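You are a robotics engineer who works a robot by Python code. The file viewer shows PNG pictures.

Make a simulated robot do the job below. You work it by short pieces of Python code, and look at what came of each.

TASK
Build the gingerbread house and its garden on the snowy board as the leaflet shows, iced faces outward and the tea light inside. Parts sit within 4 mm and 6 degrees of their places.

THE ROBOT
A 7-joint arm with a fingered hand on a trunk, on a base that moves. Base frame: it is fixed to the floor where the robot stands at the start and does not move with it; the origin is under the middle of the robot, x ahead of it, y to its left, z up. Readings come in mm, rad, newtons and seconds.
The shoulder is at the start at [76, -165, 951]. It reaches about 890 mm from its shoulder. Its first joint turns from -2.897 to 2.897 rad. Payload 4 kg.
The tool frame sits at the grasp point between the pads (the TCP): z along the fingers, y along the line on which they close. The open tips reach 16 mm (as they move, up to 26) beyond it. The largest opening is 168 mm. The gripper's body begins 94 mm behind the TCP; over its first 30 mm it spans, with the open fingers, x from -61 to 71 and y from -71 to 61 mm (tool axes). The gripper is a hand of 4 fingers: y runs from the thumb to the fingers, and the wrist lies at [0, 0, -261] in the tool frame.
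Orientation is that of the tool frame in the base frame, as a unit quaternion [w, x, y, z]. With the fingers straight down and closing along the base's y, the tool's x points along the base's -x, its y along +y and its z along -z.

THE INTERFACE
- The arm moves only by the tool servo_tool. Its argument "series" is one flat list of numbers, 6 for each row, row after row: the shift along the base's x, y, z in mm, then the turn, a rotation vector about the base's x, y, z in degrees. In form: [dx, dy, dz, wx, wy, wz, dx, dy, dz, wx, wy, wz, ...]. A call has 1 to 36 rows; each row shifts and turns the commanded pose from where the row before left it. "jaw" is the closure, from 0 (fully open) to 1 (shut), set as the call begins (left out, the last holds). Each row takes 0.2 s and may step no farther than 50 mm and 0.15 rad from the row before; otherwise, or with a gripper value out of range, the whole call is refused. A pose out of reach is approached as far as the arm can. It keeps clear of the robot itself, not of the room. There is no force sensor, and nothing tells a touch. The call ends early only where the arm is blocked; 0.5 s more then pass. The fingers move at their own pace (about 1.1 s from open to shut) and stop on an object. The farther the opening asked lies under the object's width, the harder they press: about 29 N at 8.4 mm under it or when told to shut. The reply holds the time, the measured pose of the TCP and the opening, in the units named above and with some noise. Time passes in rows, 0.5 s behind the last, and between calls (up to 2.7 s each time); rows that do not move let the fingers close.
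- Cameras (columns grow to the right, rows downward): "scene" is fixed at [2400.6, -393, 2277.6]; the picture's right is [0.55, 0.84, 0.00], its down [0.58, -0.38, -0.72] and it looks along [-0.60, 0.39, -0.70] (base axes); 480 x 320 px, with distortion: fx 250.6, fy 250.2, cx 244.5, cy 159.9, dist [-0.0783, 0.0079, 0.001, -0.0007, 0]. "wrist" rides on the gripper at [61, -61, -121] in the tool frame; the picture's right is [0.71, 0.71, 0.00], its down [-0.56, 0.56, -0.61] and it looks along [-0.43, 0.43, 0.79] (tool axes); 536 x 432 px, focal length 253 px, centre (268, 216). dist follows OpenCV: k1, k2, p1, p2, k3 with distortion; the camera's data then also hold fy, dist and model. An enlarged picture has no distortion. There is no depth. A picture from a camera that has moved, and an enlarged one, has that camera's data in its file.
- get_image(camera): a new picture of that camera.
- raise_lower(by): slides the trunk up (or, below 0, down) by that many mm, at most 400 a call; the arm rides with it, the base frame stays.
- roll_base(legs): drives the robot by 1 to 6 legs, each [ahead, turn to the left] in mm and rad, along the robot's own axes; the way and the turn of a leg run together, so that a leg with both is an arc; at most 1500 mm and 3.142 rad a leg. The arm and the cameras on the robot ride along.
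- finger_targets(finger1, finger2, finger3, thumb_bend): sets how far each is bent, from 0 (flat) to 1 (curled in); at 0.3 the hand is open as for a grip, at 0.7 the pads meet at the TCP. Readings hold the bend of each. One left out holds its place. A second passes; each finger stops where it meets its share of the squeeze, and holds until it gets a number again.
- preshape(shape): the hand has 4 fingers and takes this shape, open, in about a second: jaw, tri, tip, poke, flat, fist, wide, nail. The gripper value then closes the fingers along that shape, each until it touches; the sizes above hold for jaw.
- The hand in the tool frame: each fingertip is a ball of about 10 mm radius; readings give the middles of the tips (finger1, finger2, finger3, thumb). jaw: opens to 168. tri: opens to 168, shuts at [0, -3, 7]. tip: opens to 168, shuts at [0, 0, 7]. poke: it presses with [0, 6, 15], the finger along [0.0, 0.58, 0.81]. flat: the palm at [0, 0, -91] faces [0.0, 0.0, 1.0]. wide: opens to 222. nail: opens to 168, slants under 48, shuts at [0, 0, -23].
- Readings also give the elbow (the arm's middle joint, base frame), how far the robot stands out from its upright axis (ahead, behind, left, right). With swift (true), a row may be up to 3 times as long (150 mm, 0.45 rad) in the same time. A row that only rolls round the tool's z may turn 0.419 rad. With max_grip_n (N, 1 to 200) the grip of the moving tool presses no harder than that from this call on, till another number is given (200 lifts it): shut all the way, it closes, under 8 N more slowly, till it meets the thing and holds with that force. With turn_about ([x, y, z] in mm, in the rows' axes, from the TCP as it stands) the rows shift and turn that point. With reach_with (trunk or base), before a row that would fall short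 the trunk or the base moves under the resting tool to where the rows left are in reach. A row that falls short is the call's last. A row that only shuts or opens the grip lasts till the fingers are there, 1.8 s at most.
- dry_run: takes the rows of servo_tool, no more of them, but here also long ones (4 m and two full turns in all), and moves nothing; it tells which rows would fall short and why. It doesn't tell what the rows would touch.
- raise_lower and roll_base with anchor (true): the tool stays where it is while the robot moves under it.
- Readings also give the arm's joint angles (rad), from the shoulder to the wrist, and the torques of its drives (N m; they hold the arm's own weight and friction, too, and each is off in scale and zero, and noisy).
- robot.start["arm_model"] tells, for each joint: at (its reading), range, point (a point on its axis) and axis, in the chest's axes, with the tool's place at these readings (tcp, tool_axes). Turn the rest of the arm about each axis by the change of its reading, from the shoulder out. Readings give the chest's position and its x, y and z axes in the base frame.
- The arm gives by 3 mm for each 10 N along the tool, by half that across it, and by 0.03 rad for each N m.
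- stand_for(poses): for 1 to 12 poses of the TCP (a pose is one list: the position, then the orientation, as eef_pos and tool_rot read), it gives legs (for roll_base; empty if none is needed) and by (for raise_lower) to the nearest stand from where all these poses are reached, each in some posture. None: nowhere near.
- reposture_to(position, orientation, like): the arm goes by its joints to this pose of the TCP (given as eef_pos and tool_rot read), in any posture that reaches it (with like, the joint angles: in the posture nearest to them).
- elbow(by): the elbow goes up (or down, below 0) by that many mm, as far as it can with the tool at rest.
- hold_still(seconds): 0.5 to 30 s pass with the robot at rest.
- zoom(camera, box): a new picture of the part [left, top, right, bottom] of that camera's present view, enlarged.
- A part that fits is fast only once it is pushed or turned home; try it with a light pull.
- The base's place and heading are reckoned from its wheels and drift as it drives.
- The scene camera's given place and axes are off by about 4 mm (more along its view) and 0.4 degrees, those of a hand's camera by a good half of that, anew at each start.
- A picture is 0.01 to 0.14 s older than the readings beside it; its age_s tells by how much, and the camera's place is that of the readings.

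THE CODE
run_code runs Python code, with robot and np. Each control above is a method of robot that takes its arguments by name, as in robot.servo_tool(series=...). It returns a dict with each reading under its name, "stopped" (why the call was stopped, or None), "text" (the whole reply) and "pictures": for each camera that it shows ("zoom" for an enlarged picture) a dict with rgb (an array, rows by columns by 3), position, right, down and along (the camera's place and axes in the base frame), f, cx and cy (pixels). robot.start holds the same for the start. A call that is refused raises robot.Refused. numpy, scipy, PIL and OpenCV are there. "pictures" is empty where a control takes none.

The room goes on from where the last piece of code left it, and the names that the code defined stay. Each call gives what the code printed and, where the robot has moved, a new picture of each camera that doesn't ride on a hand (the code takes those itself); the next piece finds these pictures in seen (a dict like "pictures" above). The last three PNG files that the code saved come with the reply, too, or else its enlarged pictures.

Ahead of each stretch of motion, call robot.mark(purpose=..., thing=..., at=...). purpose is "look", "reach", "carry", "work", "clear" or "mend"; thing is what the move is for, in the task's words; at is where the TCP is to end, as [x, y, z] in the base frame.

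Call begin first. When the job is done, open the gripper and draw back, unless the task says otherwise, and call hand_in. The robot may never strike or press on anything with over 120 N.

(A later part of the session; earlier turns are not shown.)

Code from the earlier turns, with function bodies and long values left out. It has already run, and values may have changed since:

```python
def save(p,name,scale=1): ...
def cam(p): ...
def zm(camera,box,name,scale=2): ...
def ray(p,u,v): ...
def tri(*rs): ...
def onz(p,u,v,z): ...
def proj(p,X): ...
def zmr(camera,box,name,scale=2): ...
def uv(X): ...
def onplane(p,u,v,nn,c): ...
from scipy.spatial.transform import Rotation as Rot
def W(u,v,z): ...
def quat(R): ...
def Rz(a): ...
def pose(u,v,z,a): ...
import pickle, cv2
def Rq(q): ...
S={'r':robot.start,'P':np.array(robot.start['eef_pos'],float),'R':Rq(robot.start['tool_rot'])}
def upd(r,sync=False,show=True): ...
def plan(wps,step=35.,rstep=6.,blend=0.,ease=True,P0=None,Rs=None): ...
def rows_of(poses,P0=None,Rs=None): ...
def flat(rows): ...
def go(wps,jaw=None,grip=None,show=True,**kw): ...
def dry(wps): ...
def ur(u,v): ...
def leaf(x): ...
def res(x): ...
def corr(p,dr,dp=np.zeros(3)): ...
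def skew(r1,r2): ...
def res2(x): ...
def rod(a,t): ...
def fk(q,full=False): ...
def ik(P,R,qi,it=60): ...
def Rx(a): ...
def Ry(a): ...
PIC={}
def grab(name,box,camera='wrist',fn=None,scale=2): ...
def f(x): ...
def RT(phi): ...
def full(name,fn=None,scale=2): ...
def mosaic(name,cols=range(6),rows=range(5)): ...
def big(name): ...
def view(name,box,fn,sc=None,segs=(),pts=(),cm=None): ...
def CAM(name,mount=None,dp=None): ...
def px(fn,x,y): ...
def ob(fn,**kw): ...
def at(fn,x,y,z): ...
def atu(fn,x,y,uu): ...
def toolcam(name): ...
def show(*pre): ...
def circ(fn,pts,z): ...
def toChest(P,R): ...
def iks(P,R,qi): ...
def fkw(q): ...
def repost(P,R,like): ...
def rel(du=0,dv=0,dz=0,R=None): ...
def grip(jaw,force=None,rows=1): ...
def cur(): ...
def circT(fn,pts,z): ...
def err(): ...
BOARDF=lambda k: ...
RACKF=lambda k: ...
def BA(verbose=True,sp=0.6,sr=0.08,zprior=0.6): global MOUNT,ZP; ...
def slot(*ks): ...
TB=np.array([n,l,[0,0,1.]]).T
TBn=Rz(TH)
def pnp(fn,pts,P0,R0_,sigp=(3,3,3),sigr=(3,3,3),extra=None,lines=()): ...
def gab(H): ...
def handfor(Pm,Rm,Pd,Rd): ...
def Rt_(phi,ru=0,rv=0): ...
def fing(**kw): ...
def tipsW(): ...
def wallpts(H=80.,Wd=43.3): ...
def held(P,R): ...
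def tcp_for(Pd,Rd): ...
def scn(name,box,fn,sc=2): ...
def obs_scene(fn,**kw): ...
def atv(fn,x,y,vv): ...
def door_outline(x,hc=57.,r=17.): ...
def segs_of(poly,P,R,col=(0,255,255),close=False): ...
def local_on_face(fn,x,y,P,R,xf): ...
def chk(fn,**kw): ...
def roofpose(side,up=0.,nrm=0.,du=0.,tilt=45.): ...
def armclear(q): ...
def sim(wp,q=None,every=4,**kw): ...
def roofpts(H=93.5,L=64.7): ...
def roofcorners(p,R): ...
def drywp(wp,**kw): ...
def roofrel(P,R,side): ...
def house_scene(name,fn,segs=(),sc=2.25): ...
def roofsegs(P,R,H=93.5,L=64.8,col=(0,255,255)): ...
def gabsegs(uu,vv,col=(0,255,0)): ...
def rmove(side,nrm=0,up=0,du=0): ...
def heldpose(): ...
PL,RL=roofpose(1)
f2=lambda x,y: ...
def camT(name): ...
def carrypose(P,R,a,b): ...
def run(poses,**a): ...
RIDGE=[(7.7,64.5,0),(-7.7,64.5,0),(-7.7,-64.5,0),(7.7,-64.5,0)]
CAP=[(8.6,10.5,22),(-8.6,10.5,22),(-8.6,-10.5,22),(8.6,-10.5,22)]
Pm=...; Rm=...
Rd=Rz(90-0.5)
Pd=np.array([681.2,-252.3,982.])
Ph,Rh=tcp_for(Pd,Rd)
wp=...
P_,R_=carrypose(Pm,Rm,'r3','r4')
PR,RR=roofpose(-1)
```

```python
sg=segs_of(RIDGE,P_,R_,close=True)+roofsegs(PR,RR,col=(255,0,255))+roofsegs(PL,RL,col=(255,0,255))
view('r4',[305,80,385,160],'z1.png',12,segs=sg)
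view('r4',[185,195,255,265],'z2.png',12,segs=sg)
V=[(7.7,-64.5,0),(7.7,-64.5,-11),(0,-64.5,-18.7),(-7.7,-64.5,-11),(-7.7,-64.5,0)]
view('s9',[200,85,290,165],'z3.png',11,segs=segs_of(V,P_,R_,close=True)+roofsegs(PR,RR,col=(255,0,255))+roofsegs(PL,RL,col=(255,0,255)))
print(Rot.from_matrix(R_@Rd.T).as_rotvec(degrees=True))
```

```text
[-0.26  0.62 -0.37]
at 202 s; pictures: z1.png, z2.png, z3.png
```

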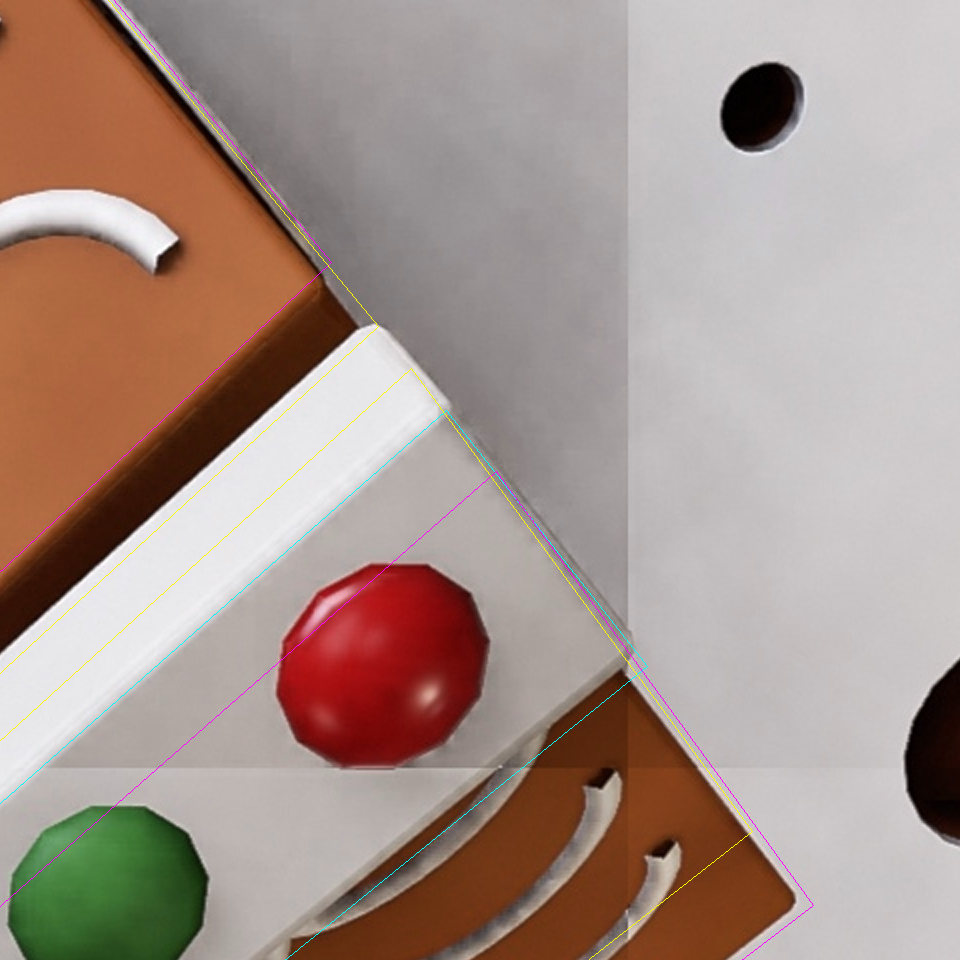

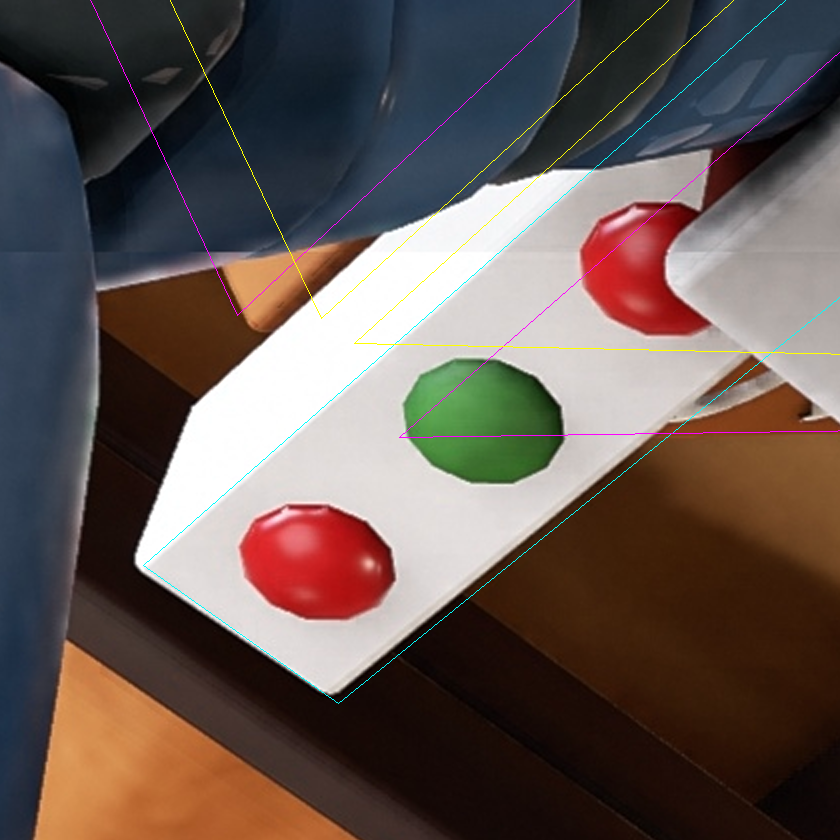

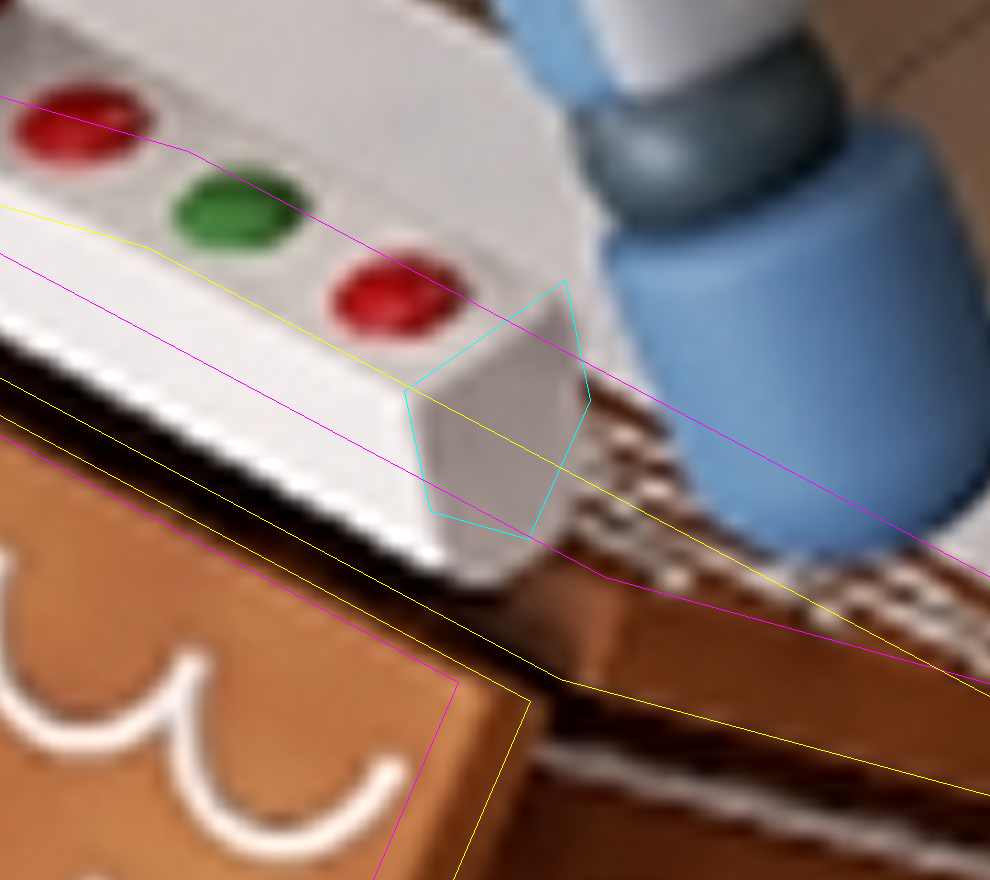

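```python
print(atv('z2.png',190,408,P_[1]-7.5-0.9),atv('z1.png',372,323,P_[1]-7.5+0.9),at('z1.png',327,283,958.7),at('z2.png',258,333,958.7))
go([rel(-0.4,-0.6,-8.5)],step=3)
print(cur())
mosaic('r5'); P_,R_=carrypose(Pm,Rm,'r3','r5'); print(P_)
sg=segs_of(RIDGE,P_,R_,close=True)+segs_of(CAP,P_,R_,close=True)
view('r5',[180,80,390,280],'z1.png',4.8,segs=sg)
house_scene('s9','z3.png'); view('s9',[190,85,300,185],'z3.png',9)
```

```text
[ 750.9  -259.54  963.4 ] [ 616.67 -257.74  966.68] [ 616.97 -258.75  958.7 ] [ 745.94 -258.89  958.7 ]
t 203.1 pos [724.4, 12.1, 991.5] err [-1.3  -0.15  3.75] rot err [-0.35  0.38 -0.41] w 13.6 stop None q [0.431, -1.019, 0.963, 0.621, -0.824, 1.648, -0.134] trunk [-585.0, 5.0]
[ 679.52 -250.96  991.5 ]
[ 680.53 -250.7   975.8 ]
at 203 s; pictures: scene, z1.png, z3.png
```

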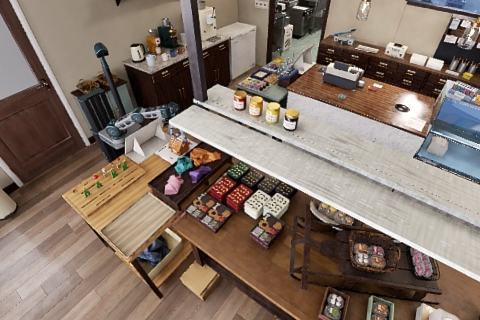

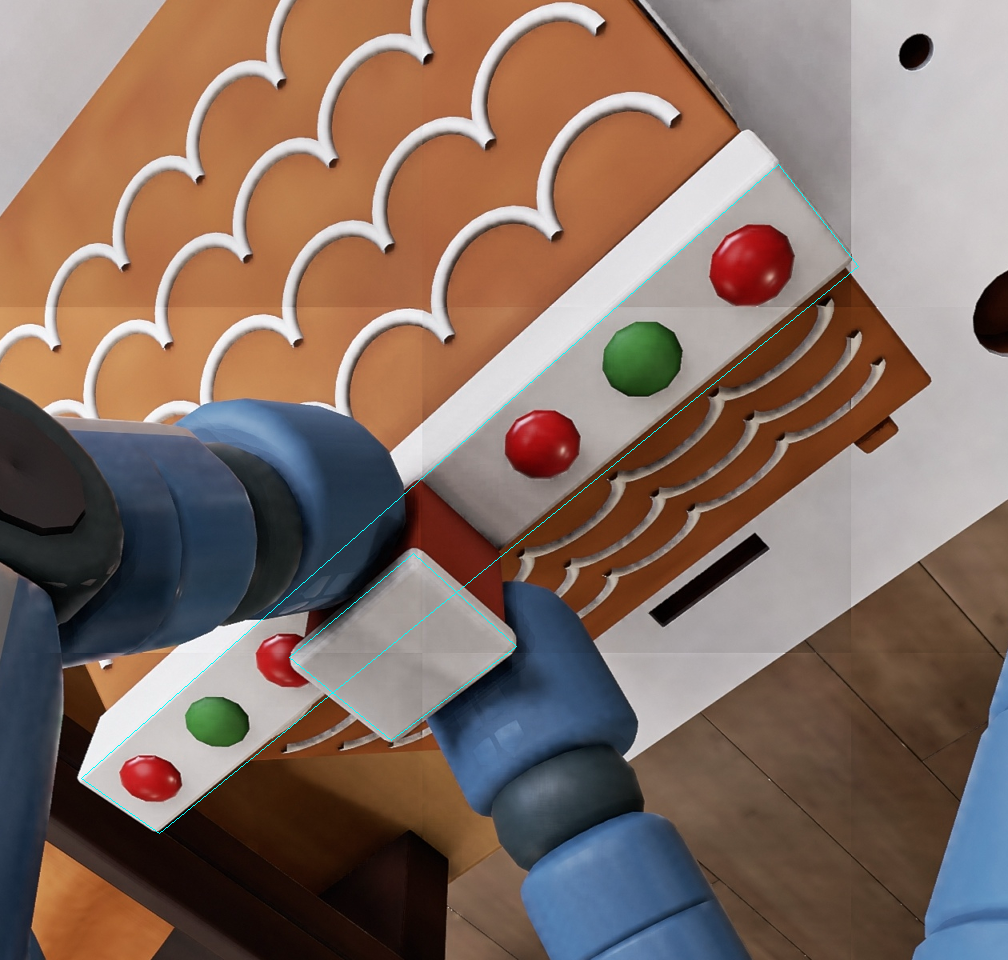

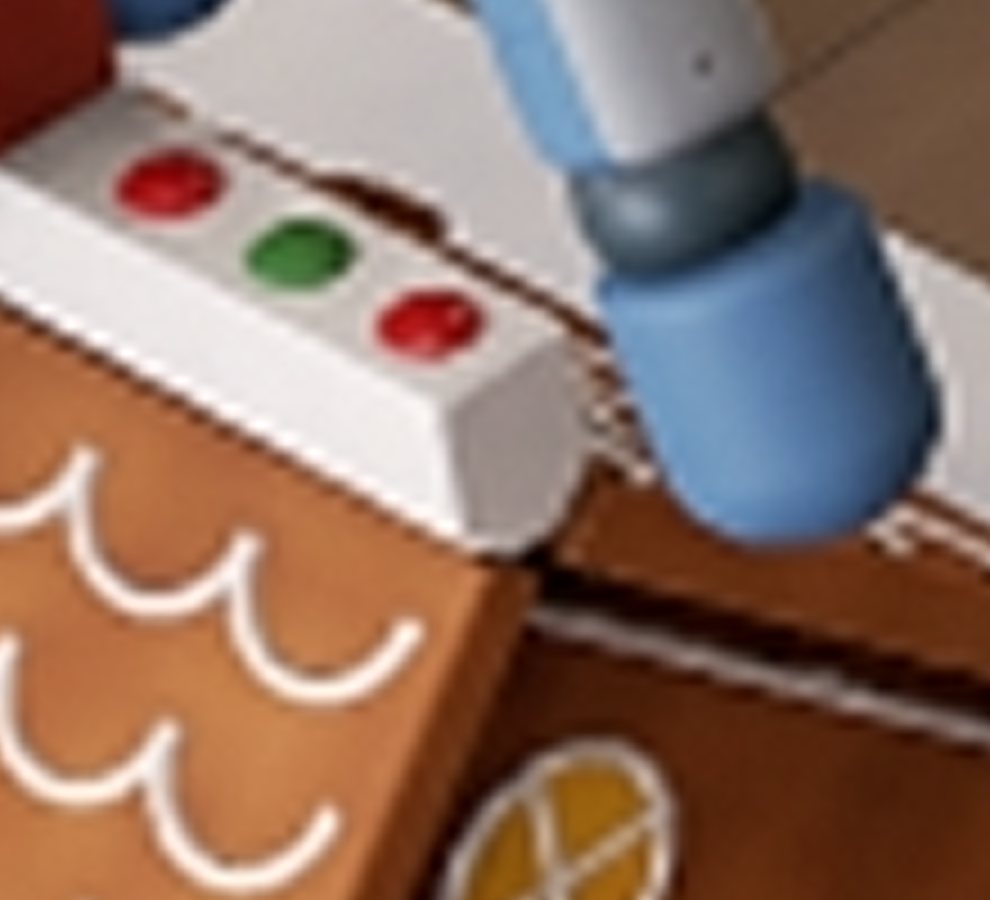

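```python
go([rel(0.5,-0.3,-1.2)],ease=False)
robot.mark(purpose='clear',thing='ridge piece',at=(S['P']+[0,0,45]).round().tolist())
grip(1-40/168)
mosaic('r6'); P_,R_=carrypose(Pm,Rm,'r3','r6'); print(P_)
sg=segs_of(RIDGE,P_,R_,close=True)+segs_of(CAP,P_,R_,close=True)
view('r6',[180,80,390,280],'z1.png',4.8,segs=sg)
house_scene('s9','z3.png'); view('s9',[110,40,330,220],'z3.png',4.6)
```

```text
t 203.6 pos [725.8, 12.9, 989.3] err [-0.48  0.75  2.75] rot err [-0.33  0.27 -0.3 ] w 13.6 stop None q [0.433, -1.019, 0.969, 0.616, -0.826, 1.646, -0.134] trunk [-585.0, 5.0]
t 205.0 pos [725.8, 12.9, 989.2] err [-0.48  0.75  2.65] rot err [-0.37  0.49 -0.42] w 40.1 stop None q [0.433, -1.019, 0.969, 0.616, -0.826, 1.646, -0.134] trunk [-585.0, 5.0]
   tips [[122.9, 0.2, -11.8], [0.1, 29.7, 6.9], [-123.3, -0.2, -12.4], [0.0, -28.1, 6.4]] [0.06, 0.61, 0.05, 0.6]
[ 680.67 -250.59  974.26]
at 205 s; pictures: scene, z1.png, z3.png
```

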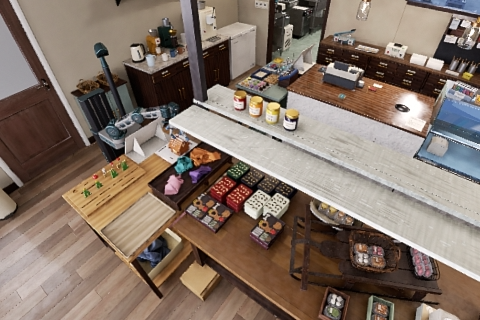

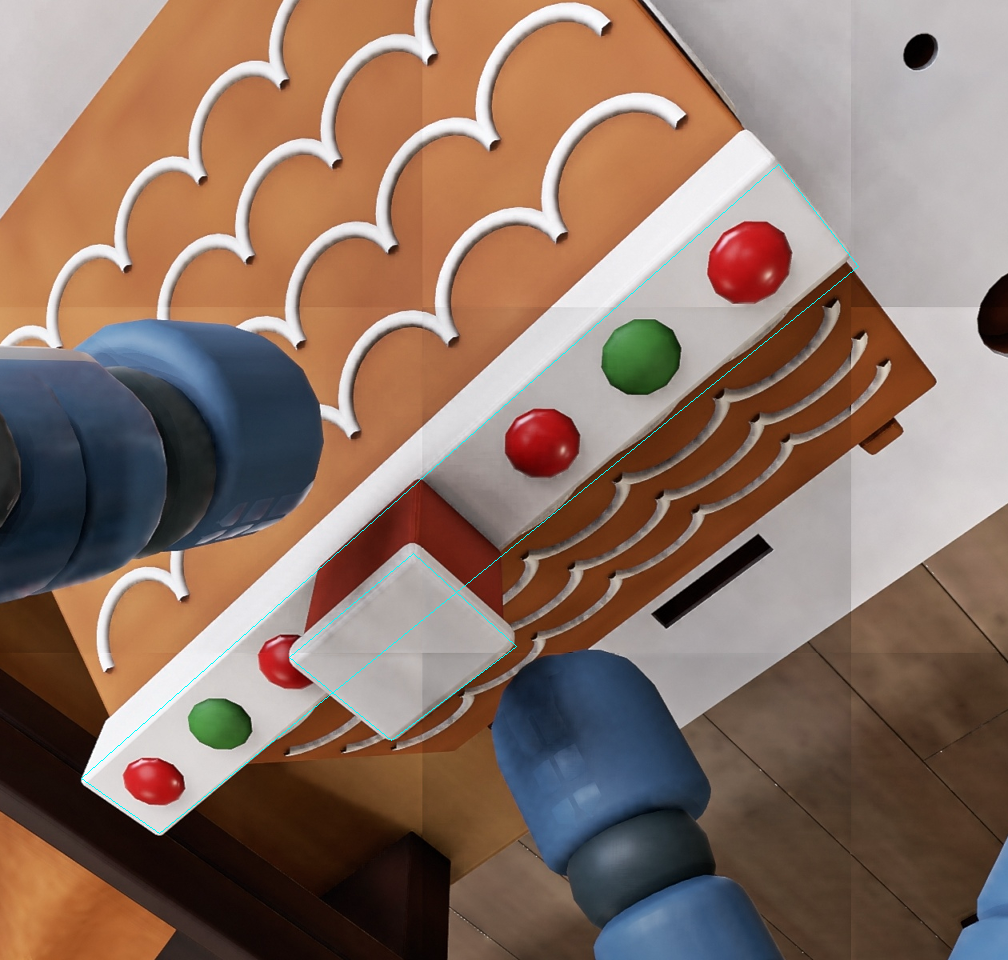

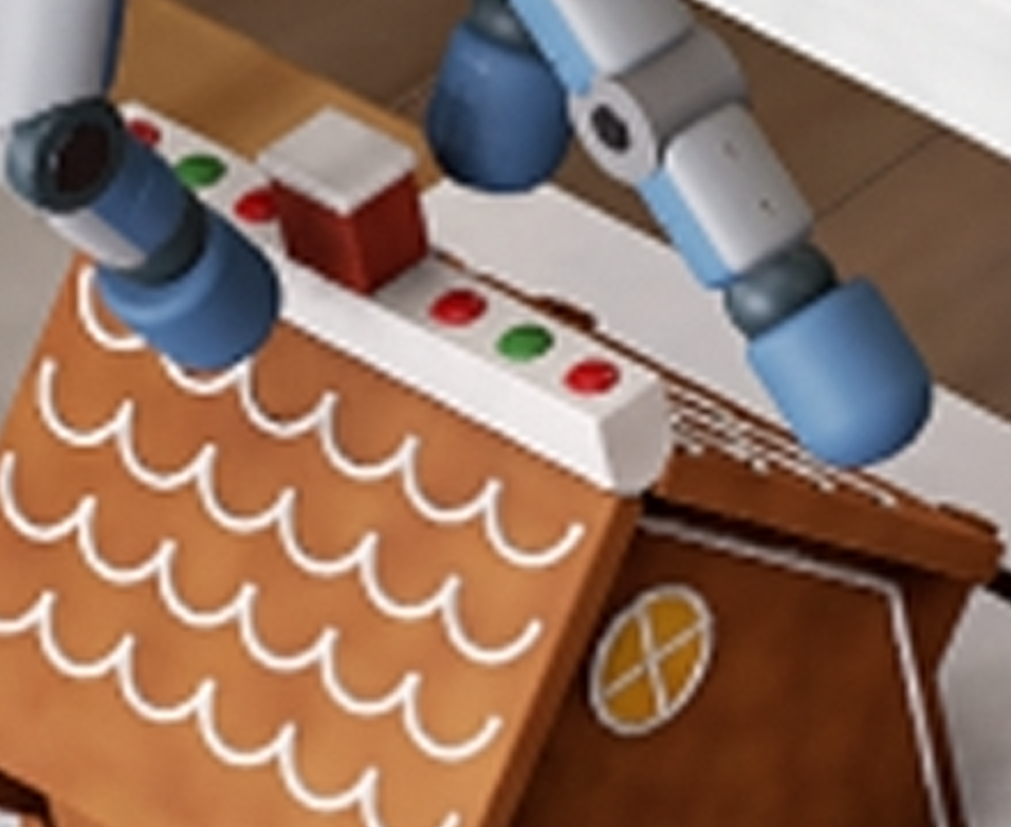

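```python
from scipy.spatial import cKDTree
from matplotlib.path import Path as MPath
```

```text
Traceback (most recent call last):
  File "code146", line 2, in <module>
    from matplotlib.path import Path as MPath
ModuleNotFoundError: No module named 'matplotlib'
at 205 s; pictures: none, as the robot has not moved
```

```python
from scipy.spatial import cKDTree
def grid(P,A,B,d=2.0):
    P,A,B=[np.array(x,float) for x in (P,A,B)]
    a=np.linspace(0,1,int(np.linalg.norm(A)/d)+2); b=np.linspace(0,1,int(np.linalg.norm(B)/d)+2)
    return (P+a[:,None,None]*A+b[None,:,None]*B).reshape(-1,3)
def boxpts(c,h,R=np.eye(3),d=2.0):
    out=[]
    for i in range(3):
        j,k=(i+1)%3,(i+2)%3; E=np.diag(np.array(h,float))
        for s_ in (-1,1): out.append(grid(s_*E[i]-E[j]-E[k],2*E[j],2*E[k],d))
    return np.array(c)+np.vstack(out)@R.T
def polypts(poly,d=2.0):
    poly=np.array(poly,np.float32); lo,hi=poly.min(0),poly.max(0)
    G=[(x,y) for x in np.arange(lo[0],hi[0]+d,d) for y in np.arange(lo[1],hi[1]+d,d) if cv2.pointPolygonTest(poly,(float(x),float(y)),False)>=0]
    for i in range(len(poly)):
        a,b=poly[i],poly[(i+1)%len(poly)]; G+=[tuple(a+(b-a)*t) for t in np.linspace(0,1,int(np.linalg.norm(b-a))+2)]
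    return np.array(G)
ENV={}
for sd in (1,-1):
    P0_,R0_=roofpose(sd); ENV['roof%d'%sd]=boxpts(P0_+[0,0.6,0]+R0_@[-0.7,0,46.75],[4.7,64.8,46.75],R0_)
gp=polypts([(60,825.3),(60,866.4),(80.3,887.3),(73.8,893.6),(67.6,886.9),(0,954.3),(-67.6,886.9),(-73.8,893.6),(-80.3,887.3),(-60,866.4),(-60,825.3)])
ENV['gables']=np.vstack([np.c_[np.full(len(gp),uu),gp[:,0]+vv,gp[:,1]] for uu,vv in ((625.8,-252),(635,-252),(727.5,-253),(737,-253))])
ENV['walls']=boxpts([681.3,-252.4,856],[46,60,31])
ENV['door']=boxpts([620,-252,850],[4,17,25])
ENV['ridge']=np.vstack([boxpts([681,-251.8,968],[64.5,7.7,10]),boxpts([681,-251.8,986],[10.5,8.6,11])])
ENV['leaflet']=np.vstack([grid([310,-568,805],[152,0,263],[0,423,0],4)]+[np.c_[q_[:,0],np.full(len(q_),vv),q_[:,1]] for vv in (-235,-484) for q_ in [polypts([(310,805),(490,805),(420,995)],4)]])
ENV['board']=grid([515,-400,825.3],[270,0,0],[0,295,0],3)
def envtree(skip=()):
    ks=[k for k in ENV if k not in skip]; X=np.vstack([ENV[k] for k in ks]); lab=np.concatenate([[k]*len(ENV[k]) for k in ks]); return cKDTree(X),lab
def pipof(r,z):
    c0=np.array([40.,-119.]); t=np.array([r,z]); d=np.linalg.norm(t-c0); L1,L2=73.5,66.
    d=min(d,L1+L2-0.01); a=(L1**2-L2**2+d*d)/(2*d); h=np.sqrt(L1**2-a*a); e=(t-c0)/np.linalg.norm(t-c0)
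    return c0+a*e+h*np.array([e[1],-e[0]])
def handsph(tips):
    "tips: (r,z) for finger1 (+x), finger2 (+y), finger3 (-x), thumb (-y)"
    out=[];lab=[]
    for k,(t,dv) in enumerate(zip(tips,[(1,0),(0,1),(-1,0),(0,-1)])):
        t=np.array(t,float); p=pipof(*t); c0=np.array([40.,-119.])
        for s_ in np.linspace(0,1,9): q_=t+(p-t)*s_; out.append([q_[0]*dv[0],q_[0]*dv[1],q_[1],(10.5 if s_==0 else 12) if s_<0.9 else 16]); lab.append('f%d dist %.1f'%(k+1,s_))
        for s_ in np.linspace(0.12,1,8): q_=p+(c0-p)*s_; out.append([q_[0]*dv[0],q_[0]*dv[1],q_[1],15]); lab.append('f%d prox'%(k+1))
    for z_ in (-150,-175,-200,-230,-261): out.append([0,0,z_,62]); lab.append('body')
    out.append([66,-66,-128,24]); lab.append('cam')
    return np.array(out),lab
def clear(P,R,tips,tr=None,top=3):
    "P table frame, R base frame"
    tree,lab=tr or envtree(); H,hl=handsph(tips); X=np.array(P)+H[:,:3]@(TBn.T@R).T; d,i=tree.query(X); d=d-H[:,3]; o=np.argsort(d); res=[];seen_=set()
    for j in o:
        key=(hl[j].split()[0],lab[i[j]])
        if key not in seen_: seen_.add(key); res.append((round(d[j],1),hl[j],str(lab[i[j]])))
        if len(res)>=top: break
    return res
print([pipof(*t).round(1) for t in [(10,7),(26,7),(94,7),(123,-12)]])
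tr=envtree()
TRc=slot('TRib','TRif','TRob','TRof'); TLc=slot('TLib','TLif','TLob','TLof'); print(TRc,TLc)
for c_ in (TRc,TLc):
    for z_ in (886,890):
        print(z_,clear([c_[0],c_[1],z_],RT(0),[(27,7),(13,7),(27,7),(13,7)],tr),clear([c_[0],c_[1],z_],RT(0),[(33,7),(17,7),(33,7),(17,7)],tr))
q0=np.array(S['r']['joint angles'])
qa,e=iks(W(670,-470,1040),RT(-10),q0); print(qa,e)
Pb=W(471,-776,950)
for like in ([0.6,0.2,-0.1,2.1,0,1.1,0.3],[1.0,0,0,2.0,0,1.1,0.3]):
    qb,e=iks(Pb,RT(-91),like); print(qb,e)
    for t in np.linspace(0,1,9):
        q=qa+(qb-qa)*t; p,R,_=fkw(q); print('  ',uv(p).round(),(TBn.T@R)[:,2].round(2),round(armclear(q)),clear(uv(p),R,[(35,7)]*4,tr,1))
```

```text
[array([ 49.2, -46.1]), array([ 61.4, -48.7]), array([ 80.4, -57.6]), array([ 97.1, -72.7])]
[ 690.15 -368.94  824.86] [ 692.07 -137.55  824.84]
886 [(np.float64(3.6), 'f2 dist 0.5', 'roof-1'), (np.float64(24.1), 'f3 dist 0.2', 'gables'), (np.float64(29.6), 'f1 dist 0.4', 'gables')] [(np.float64(0.4), 'f2 dist 0.4', 'roof-1'), (np.float64(23.7), 'f3 dist 0.1', 'gables'), (np.float64(27.7), 'f1 dist 0.2', 'gables')]
890 [(np.float64(5.5), 'f2 dist 0.4', 'roof-1'), (np.float64(24.2), 'f3 dist 0.1', 'gables'), (np.float64(30.6), 'f1 dist 0.2', 'gables')] [(np.float64(2.7), 'f2 dist 0.4', 'roof-1'), (np.float64(23.8), 'f3 dist 0.1', 'gables'), (np.float64(28.5), 'f1 dist 0.2', 'gables')]
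886 [(np.float64(2.3), 'f4 dist 0.4', 'roof1'), (np.float64(23.4), 'f3 dist 0.1', 'gables'), (np.float64(28.2), 'f1 dist 0.4', 'gables')] [(np.float64(-0.9), 'f4 dist 0.4', 'roof1'), (np.float64(23.2), 'f3 dist 0.1', 'gables'), (np.float64(26.1), 'f1 dist 0.2', 'gables')]
890 [(np.float64(4.3), 'f4 dist 0.4', 'roof1'), (np.float64(23.5), 'f3 dist 0.1', 'gables'), (np.float64(28.5), 'f1 dist 0.2', 'roof1')] [(np.float64(1.6), 'f4 dist 0.4', 'roof1'), (np.float64(23.3), 'f3 dist 0.1', 'gables'), (np.float64(27.0), 'f1 dist 0.2', 'gables')]
[-0.84 -0.82  1.21  0.68 -0.39  1.34  0.69] 0.002122325987652176
[-0.4  -0.32  1.    1.26 -0.39  0.97  1.16] 0.00019147685193090337
   [ 670. -470. 1040.] [ 0.  0. -1.] 149 [(np.float64(127.6), 'f1 dist 1.0', 'leaflet')]
   [ 662. -521. 1029.] [ 0.  0. -1.] 151 [(np.float64(121.3), 'f1 dist 1.0', 'leaflet')]
   [ 648. -570. 1017.] [ 0.  0. -1.] 153 [(np.float64(101.5), 'cam', 'leaflet')]
   [ 628. -615. 1006.] [ 0.  0. -1.] 156 [(np.float64(88.7), 'cam', 'leaflet')]
   [ 604. -657.  995.] [ 0.  0. -1.] 159 [(np.float64(84.5), 'cam', 'leaflet')]
   [ 575. -694.  983.] [ 0.  0. -1.] 163 [(np.float64(88.5), 'cam', 'leaflet')]
   [ 543. -727.  972.] [ 0.  0. -1.] 167 [(np.float64(98.6), 'cam', 'leaflet')]
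   [ 508. -754.  961.] [ 0.  0. -1.] 172 [(np.float64(112.3), 'cam', 'leaflet')]
   [ 471. -776.  950.] [ 0.  0. -1.] 178 [(np.float64(126.4), 'cam', 'leaflet')]
[-0.31 -0.47  1.    1.27 -0.39  0.97  1.22] 3.108836219554002e-05
   [ 670. -470. 1040.] [ 0.  0. -1.] 149 [(np.float64(127.6), 'f1 dist 1.0', 'leaflet')]
   [ 661. -520. 1029.] [ 0.  0. -1.] 151 [(np.float64(120.6), 'f1 dist 1.0', 'leaflet')]
   [ 647. -568. 1017.] [ 0.  0. -1.] 154 [(np.float64(100.4), 'cam', 'leaflet')]
   [ 627. -613. 1006.] [ 0.  0. -1.] 158 [(np.float64(87.1), 'cam', 'leaflet')]
   [ 603. -655.  995.] [ 0.  0. -1.] 163 [(np.float64(82.6), 'cam', 'leaflet')]
   [ 574. -692.  983.] [ 0.  0. -1.] 168 [(np.float64(86.6), 'cam', 'leaflet')]
   [ 542. -725.  972.] [ 0.  0. -1.] 174 [(np.float64(97.1), 'cam', 'leaflet')]
   [ 508. -753.  961.] [ 0.  0. -1.] 181 [(np.float64(111.5), 'cam', 'leaflet')]
   [ 471. -776.  950.] [ 0.  0. -1.] 189 [(np.float64(126.4), 'cam', 'leaflet')]
at 205 s; pictures: none, as the robot has not moved
```

```python
q0=np.array(robot.start['arm_model']['at'],float)
qc=np.array(S['r']['joint angles']); print(uv(fkw(qc)[0]),cur())
qa,e=iks(W(670,-470,1040),RT(-10),qc); print(qa,e)
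Pb=W(471,-776,950)
for like in ([0.6,0.2,-0.1,2.1,0,1.1,0.3],[1.0,0,0,2.0,0,1.1,0.3]):
    qb,e=iks(Pb,RT(-91),like); print(qb,e)
    for t in np.linspace(0,1,9):
        q=qa+(qb-qa)*t; p,R,_=fkw(q); print('  ',uv(p).round(),(TBn.T@R)[:,2].round(2),round(armclear(q)),clear(uv(p),R,[(35,7)]*4,tr,1))
```

```text
[ 680.52 -251.16  989.69] [ 681.12 -250.72  989.2 ]
[ 1.   -1.19  0.76  0.82 -1.15  1.57 -0.05] 0.001777854175838136
[ 0.79 -0.07 -0.07  2.32 -0.    0.89 -0.69] 1.570240292860534e-05
   [ 670. -470. 1040.] [ 0.  0. -1.] 166 [(np.float64(127.6), 'f1 dist 1.0', 'leaflet')]
   [ 671. -505. 1040.] [-0.05  0.07 -1.  ] 180 [(np.float64(134.3), 'f1 dist 1.0', 'leaflet')]
   [ 669. -542. 1037.] [-0.05  0.13 -0.99] 191 [(np.float64(133.7), 'cam', 'leaflet')]
   [ 662. -583. 1030.] [-0.04  0.17 -0.98] 199 [(np.float64(126.0), 'cam', 'leaflet')]
   [ 648. -626. 1020.] [-0.    0.19 -0.98] 204 [(np.float64(118.1), 'cam', 'leaflet')]
   [ 623. -671. 1006.] [ 0.03  0.17 -0.98] 202 [(np.float64(111.5), 'cam', 'leaflet')]
   [ 585. -713.  988.] [ 0.05  0.13 -0.99] 199 [(np.float64(108.9), 'cam', 'leaflet')]
   [ 534. -750.  969.] [ 0.04  0.07 -1.  ] 200 [(np.float64(113.5), 'cam', 'leaflet')]
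   [ 471. -776.  950.] [ 0.  0. -1.] 197 [(np.float64(126.4), 'cam', 'leaflet')]
[ 0.97 -0.35 -0.05  2.3  -0.    0.89 -0.59] 6.744608745289993e-05
   [ 670. -470. 1040.] [ 0.  0. -1.] 166 [(np.float64(127.6), 'f1 dist 1.0', 'leaflet')]
   [ 666. -501. 1039.] [-0.05  0.07 -1.  ] 181 [(np.float64(130.3), 'f1 dist 1.0', 'leaflet')]
   [ 662. -535. 1036.] [-0.06  0.13 -0.99] 195 [(np.float64(127.9), 'cam', 'leaflet')]
   [ 654. -573. 1029.] [-0.04  0.17 -0.98] 206 [(np.float64(117.5), 'cam', 'leaflet')]
   [ 639. -615. 1019.] [-0.01  0.19 -0.98] 196 [(np.float64(107.5), 'cam', 'leaflet')]
   [ 615. -659. 1005.] [ 0.02  0.17 -0.98] 189 [(np.float64(100.1), 'cam', 'leaflet')]
   [ 580. -703.  988.] [ 0.04  0.13 -0.99] 188 [(np.float64(98.9), 'cam', 'leaflet')]
   [ 531. -743.  969.] [ 0.03  0.07 -1.  ] 194 [(np.float64(107.6), 'cam', 'leaflet')]
   [ 471. -776.  950.] [ 0.  0. -1.] 208 [(np.float64(126.4), 'cam', 'leaflet')]
at 205 s; pictures: none, as the robot has not moved
```

```python
r=robot.preshape(shape='jaw'); upd(r); print(r['fingertips'])
Pb=W(471.5,-775.5,955); Rb=RT(-91)
robot.mark(purpose='reach',thing='first tree base',at=W(471.5,-775.5,895).round().tolist())
go([(S['P']+[0,0,48],S['R'],22),(W(675,-330,1042),RT(-3)),(W(668,-450,1040),RT(-12))],blend=0.5)
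qa=np.array(S['r']['joint angles']); qb,e=iks(Pb,Rb,[0.79,-0.07,-0.07,2.32,0,0.89,-0.69]); print(qb,e)
worst=min(clear(uv(fkw(qa+(qb-qa)*t)[0]),fkw(qa+(qb-qa)*t)[1],[(94,7)]*4,tr,1)[0][0] for t in np.linspace(0,1,15)); print('clearance',worst)
if worst>40 and not S['r']['stopped']:
    repost(Pb,Rb,qb); print(cur(),uv(np.array(S['r']['elbow'])))
    mosaic('b0'); view('b0',[0,0,536,360],'z1.png',2.0)
house_scene('s9','z3.png'); view('s9',[60,20,420,320],'z3.png',2.8)
```

```text
t 205.9 pos [725.8, 12.9, 989.2] err [-0.48  0.75  2.65] rot err [-0.33  0.27 -0.41] w 166.9 stop None q [0.433, -1.019, 0.969, 0.616, -0.826, 1.646, -0.134] trunk [-585.0, 5.0]
[[95.4, 0.9, 6.8], [0.2, 91.8, 6.9], [-93.7, -0.5, 6.1], [0.3, -92.5, 6.5]]
t 208.5 pos [785.7, -178.1, 1043.2] err [ 0.22 -0.52  3.2 ] rot err [-0.63  0.64 -0.17] w 167.7 stop None q [0.969, -1.211, 0.723, 0.86, -1.012, 1.573, -0.091] trunk [-585.0, 5.0]
[ 0.79 -0.07 -0.08  2.31 -0.    0.91 -0.69] 4.0880229910996863e-07
clearance 94.9
t 211.2 pos [719.8, -552.3, 954.6] err [-0.37 -0.22 -0.4 ] rot err [-0.16 -0.03 -0.03] w 167.7 stop None q [0.791, -0.073, -0.077, 2.32, 0.002, 0.901, -0.691] trunk [-585.0, 5.0]
[ 470.92 -775.31  954.6 ] [ 283.12 -617.31 1362.4 ]
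at 211 s; pictures: scene, z1.png, z3.png
```

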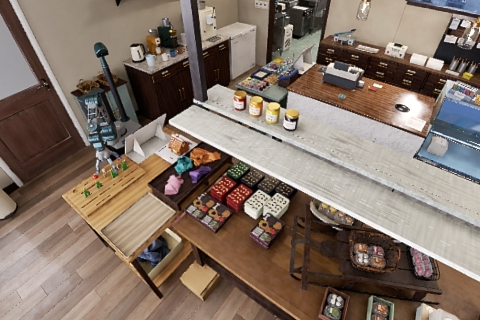

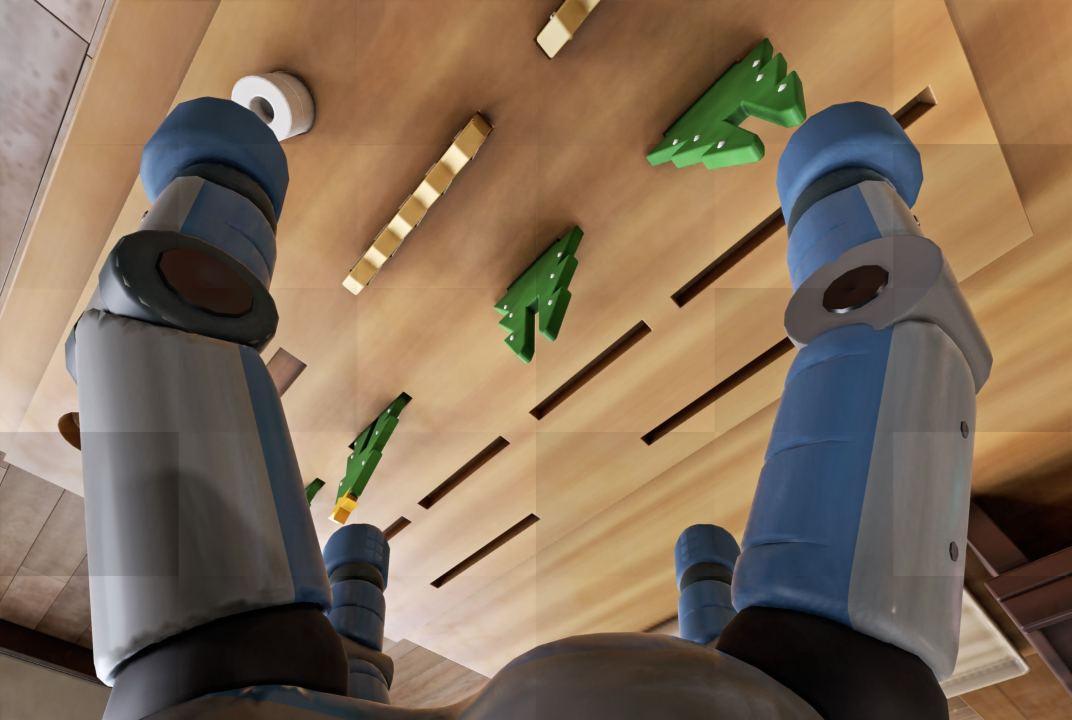

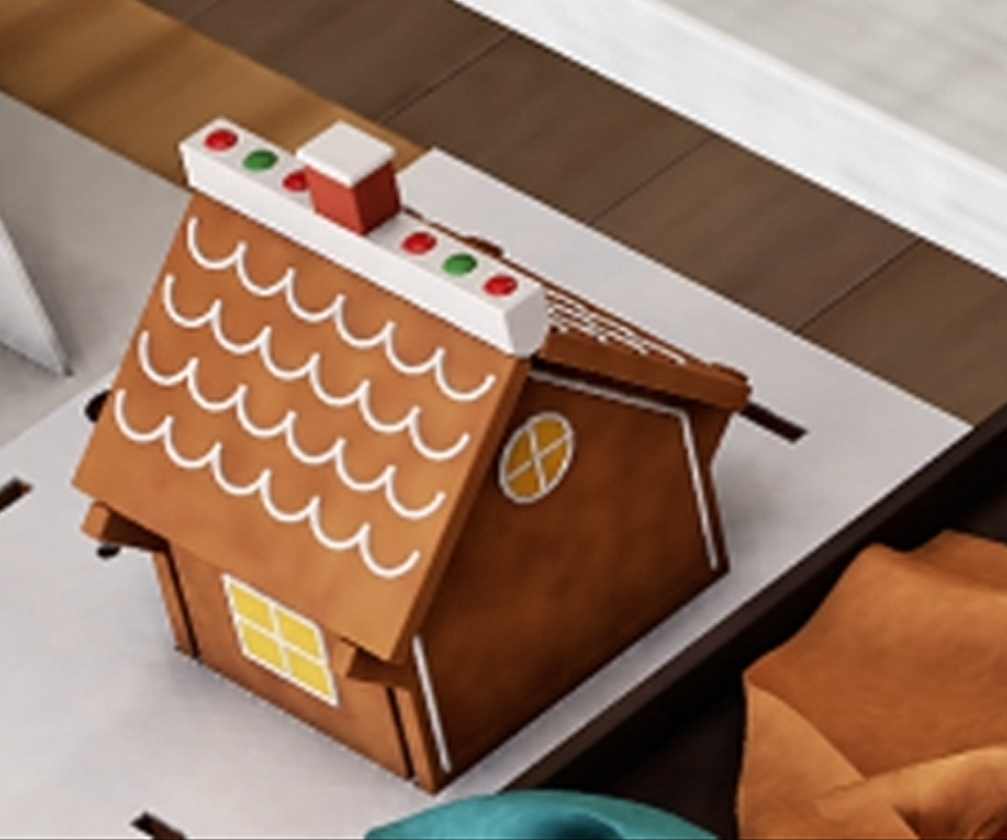

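```python
view('b0',[232,105,312,190],'z1.png',12)
view('b0',[315,10,410,95],'z2.png',11)
view('b0',[105,25,260,155],'z3.png',7)
```

```text
at 211 s; pictures: z1.png, z2.png, z3.png
```

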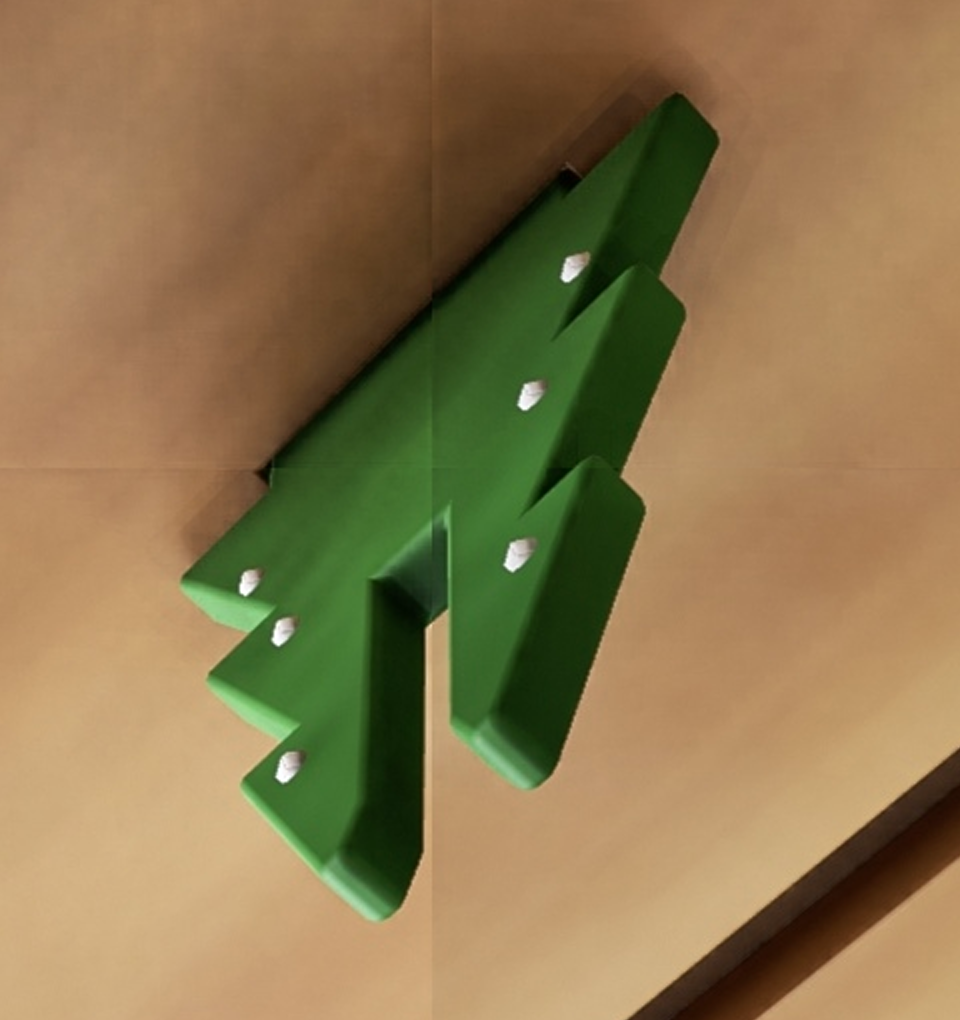

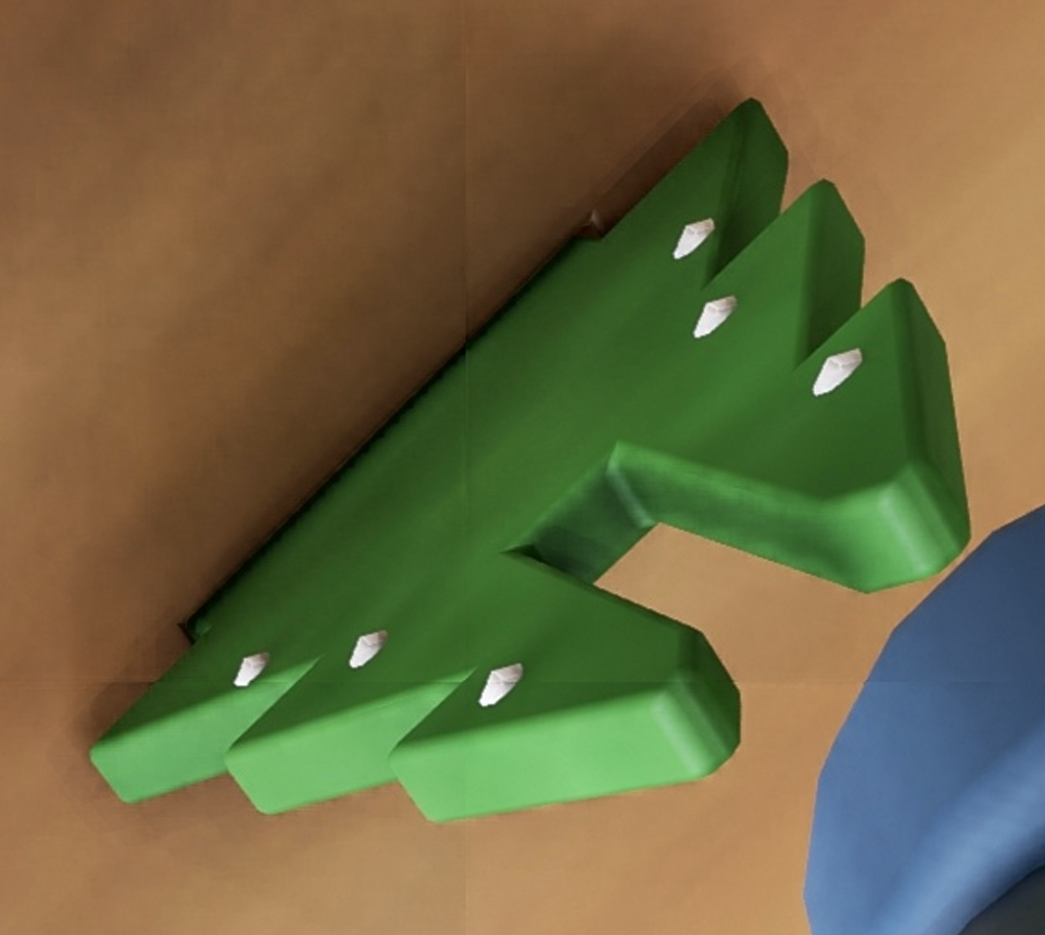

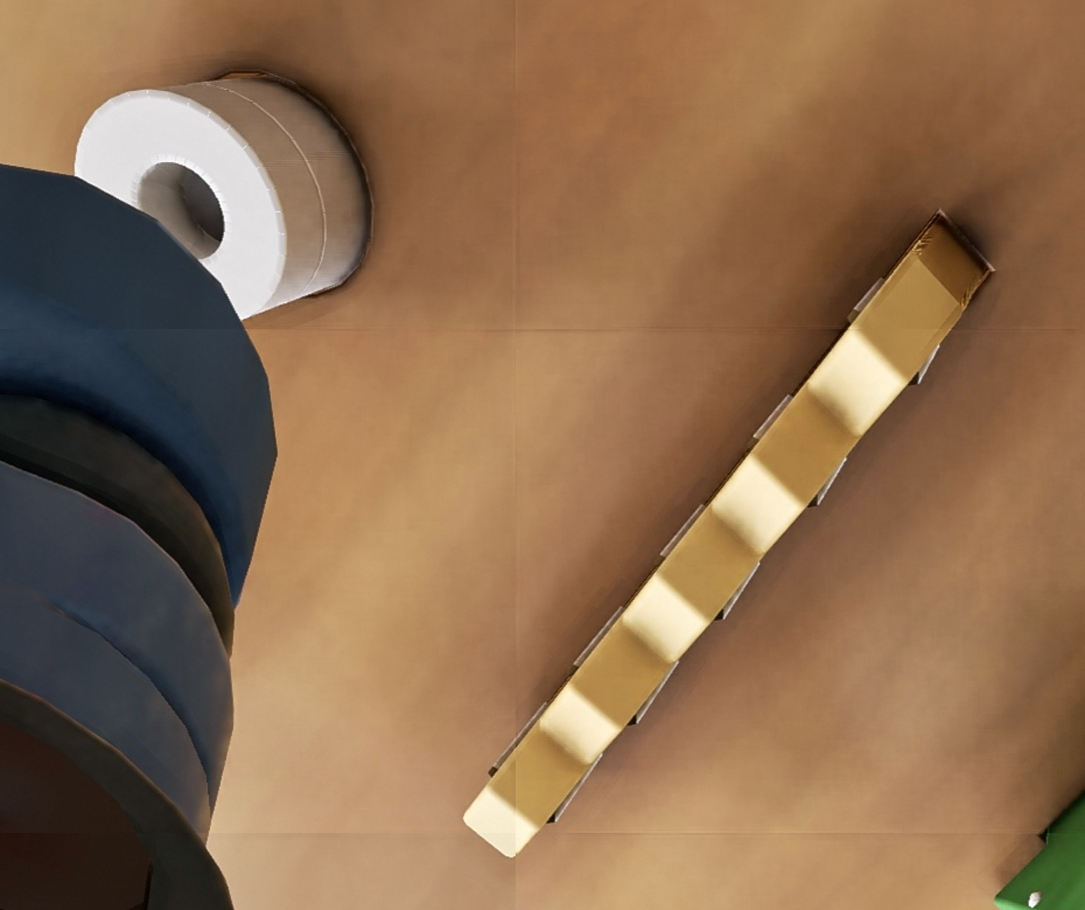

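```python
def onface(fn,x,y,P,R,xl):
    "intersect pixel ray with the local plane x=xl of a part at (P,R); returns local coords"
    nme,u_,v_=px(fn,x,y); c=CAM(nme); d=c['along']+(u_-c['cx'])/c['f']*c['right']+(v_-c['cy'])/c['f']*c['down']
    o=R.T@(uv(c['position'])-P); d=R.T@uv(d); return o+d*(xl-o[0])/d[0]
a1,b1=at('z1.png',567,162,820.4),at('z1.png',254,471,820.4); a2,b2=at('z2.png',594,212,820.4),at('z2.png',177,625,820.4)
print(a1,b1,a2,b2)
Rk=Rz(-1.05)
B1=(a1+b1)/2+[3.5,0,0]; B2=(a2+b2)/2+[3.5,0,0]; print(B1,B2)
for nm_,pp in dict(footL=(679,91),footR=(179,579),t2L=(641,262),t2R=(205,680),t3L=(596,454),t3R=(240,785),n1L=(553,340),n1R=(275,607),n2L=(520,515),n2R=(300,725),sbL=(451,502),sbR=(369,579),chL=(451,720),chR=(362,805),tipL=(478,738),tipR=(328,870),tabL=(563,197),tabR=(271,484),dot1=(574,266),dot2=(531,394),dot3=(519,553),dot4=(249,581),dot5=(283,630),dot6=(289,766)).items():
    print(nm_,onface('z1.png',*pp,B1,Rk,-3).round(1))
print()
for nm_,pp in dict(footL=(752,96),footR=(88,753),t2L=(825,177),t2R=(224,756),t3L=(902,276),t3R=(387,756),sbL=(619,441),sbR=(502,552),chL=(825,500),chR=(697,628),tipL=(905,470),tipR=(665,690),tabL=(603,238),tabR=(191,646)).items():
    print(nm_,onface('z2.png',*pp,B2,Rk,-3).round(1))
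print('back',[onface('z1.png',*pp,B1,Rk,3).round(1) for pp in [(720,140),(687,313),(646,505)]])
print('fence slot',at('z3.png',940,208,820.4),at('z3.png',997,270,820.4),'stem hole',circ('z3.png',[(220,76),(265,71),(310,95),(345,135),(373,200),(365,262),(320,293)],820.4))
```

```text
[ 469.31 -758.28  820.4 ] [ 468.53 -795.89  820.4 ] [ 471.02 -657.53  820.4 ] [ 470.29 -695.4   820.4 ]
[ 472.42 -777.09  820.4 ] [ 474.16 -676.46  820.4 ]
footL [-3.  30.1  7.5]
footR [ -3.  -28.6   6.5]
t2L [-3.  24.1 35.4]
t2R [ -3.  -22.6  35.4]
t3L [-3.  18.2 61.5]
t3R [ -3.  -16.5  61.5]
n1L [-3.  15.4 34.2]
n1R [ -3.  -14.6  34.2]
n2L [-3.  11.3 59.9]
n2R [ -3.  -10.3  60.8]
sbL [-3.   4.7 46.4]
sbR [-3.  -3.7 46.3]
chL [-3.   4.6 81.3]
chR [-3.  -3.4 82. ]
tipL [-3.   6.9 87.1]
tipR [-3.  -6.3 86.8]
tabL [-3.  17.6  5.6]
tabR [ -3.  -16.9   5.4]
dot1 [-3.  18.  23.3]
dot2 [-3.  12.9 40.5]
dot3 [-3.  11.  65.8]
dot4 [ -3.  -18.4  23.2]
dot5 [ -3.  -13.3  40.4]
dot6 [ -3.  -11.2  65.9]

footL [-3.  29.   6.6]
footR [ -3.  -29.8   7.2]
t2L [-3.  22.9 34.8]
t2R [ -3.  -23.7  35.3]
t3L [-3.  16.9 61. ]
t3R [ -3.  -17.8  61.1]
sbL [-3.  4. 46.]
sbR [-3.  -4.5 46. ]
chL [-3.   4.  80.6]
chR [-3.  -4.2 82.1]
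tipL [-3.   6.5 85.5]
tipR [-3.  -7.6 86. ]
tabL [-3.  17.3  5.6]
tabR [ -3.  -19.5   6. ]
back [array([ 3. , 29.5,  4.1]), array([ 3. , 23.5, 32.5]), array([ 3. , 17.5, 58.4])]
fence slot [ 406.35 -744.96  820.4 ] [ 415.73 -745.01  820.4 ] stem hole (array([ 346.63, -800.05]), np.float64(23.212108221607817))
at 211 s; pictures: none, as the robot has not moved
```

```python
def tcpcam(name):
    return uv(np.array(PIC[name]['position']))-TBn.T@PIC[name]['Rt']@[61,-61,-121]
print(tcpcam('b0'),cur(),uv(S['P']))
hb=[(18,-15.5),(18,0),(29.7,0),(15,29),(23.6,29),(10.8,55),(17.5,55),(7,81),(4.2,76),(4.2,40.5)]
BASE=hb+[(-y,z) for y,z in hb[::-1]]
def platesegs(poly,P,R,t=3.0):
    return segs_of([(-t,y,z) for y,z in poly],P,R,(0,255,255),True)+segs_of([(t,y,z) for y,z in poly],P,R,(255,255,0),True)
Pb1=np.array([472.4,-776.9,825.7])
Pg=W(472.6,-776.9,895.5)
go([(Pg+[0,0,35],Rb,8),(Pg,Rb,13)],jaw=1-48/168,grip=10)
mosaic('b1'); T_=tipsW(); print(T_,tcpcam('b1'))
view('b1',[170,80,380,300],'z1.png',4.5,segs=platesegs(BASE,Pb1,Rk),pts=[TB@t for t in T_]+[TB@T_.mean(0)])
```

```text
[ 470.72 -775.8   954.74] [ 470.92 -775.31  954.6 ] [ 471.34 -775.24  955.  ]
t 213.3 pos [723.3, -554.3, 896.1] err [ 1.6  -1.31  0.6 ] rot err [ 0.    0.   -0.03] w 49.7 stop None q [0.791, -0.072, 0.087, 2.382, 0.003, 0.674, -0.695] trunk [-585.0, 5.0]
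[[ 473.87 -744.25  889.9 ]
 [ 508.44 -779.47  890.9 ]
 [ 473.16 -812.04  889.8 ]
 [ 441.17 -777.97  888.9 ]] [ 473.33 -777.74  895.4 ]
at 213 s; pictures: scene, z1.png
```

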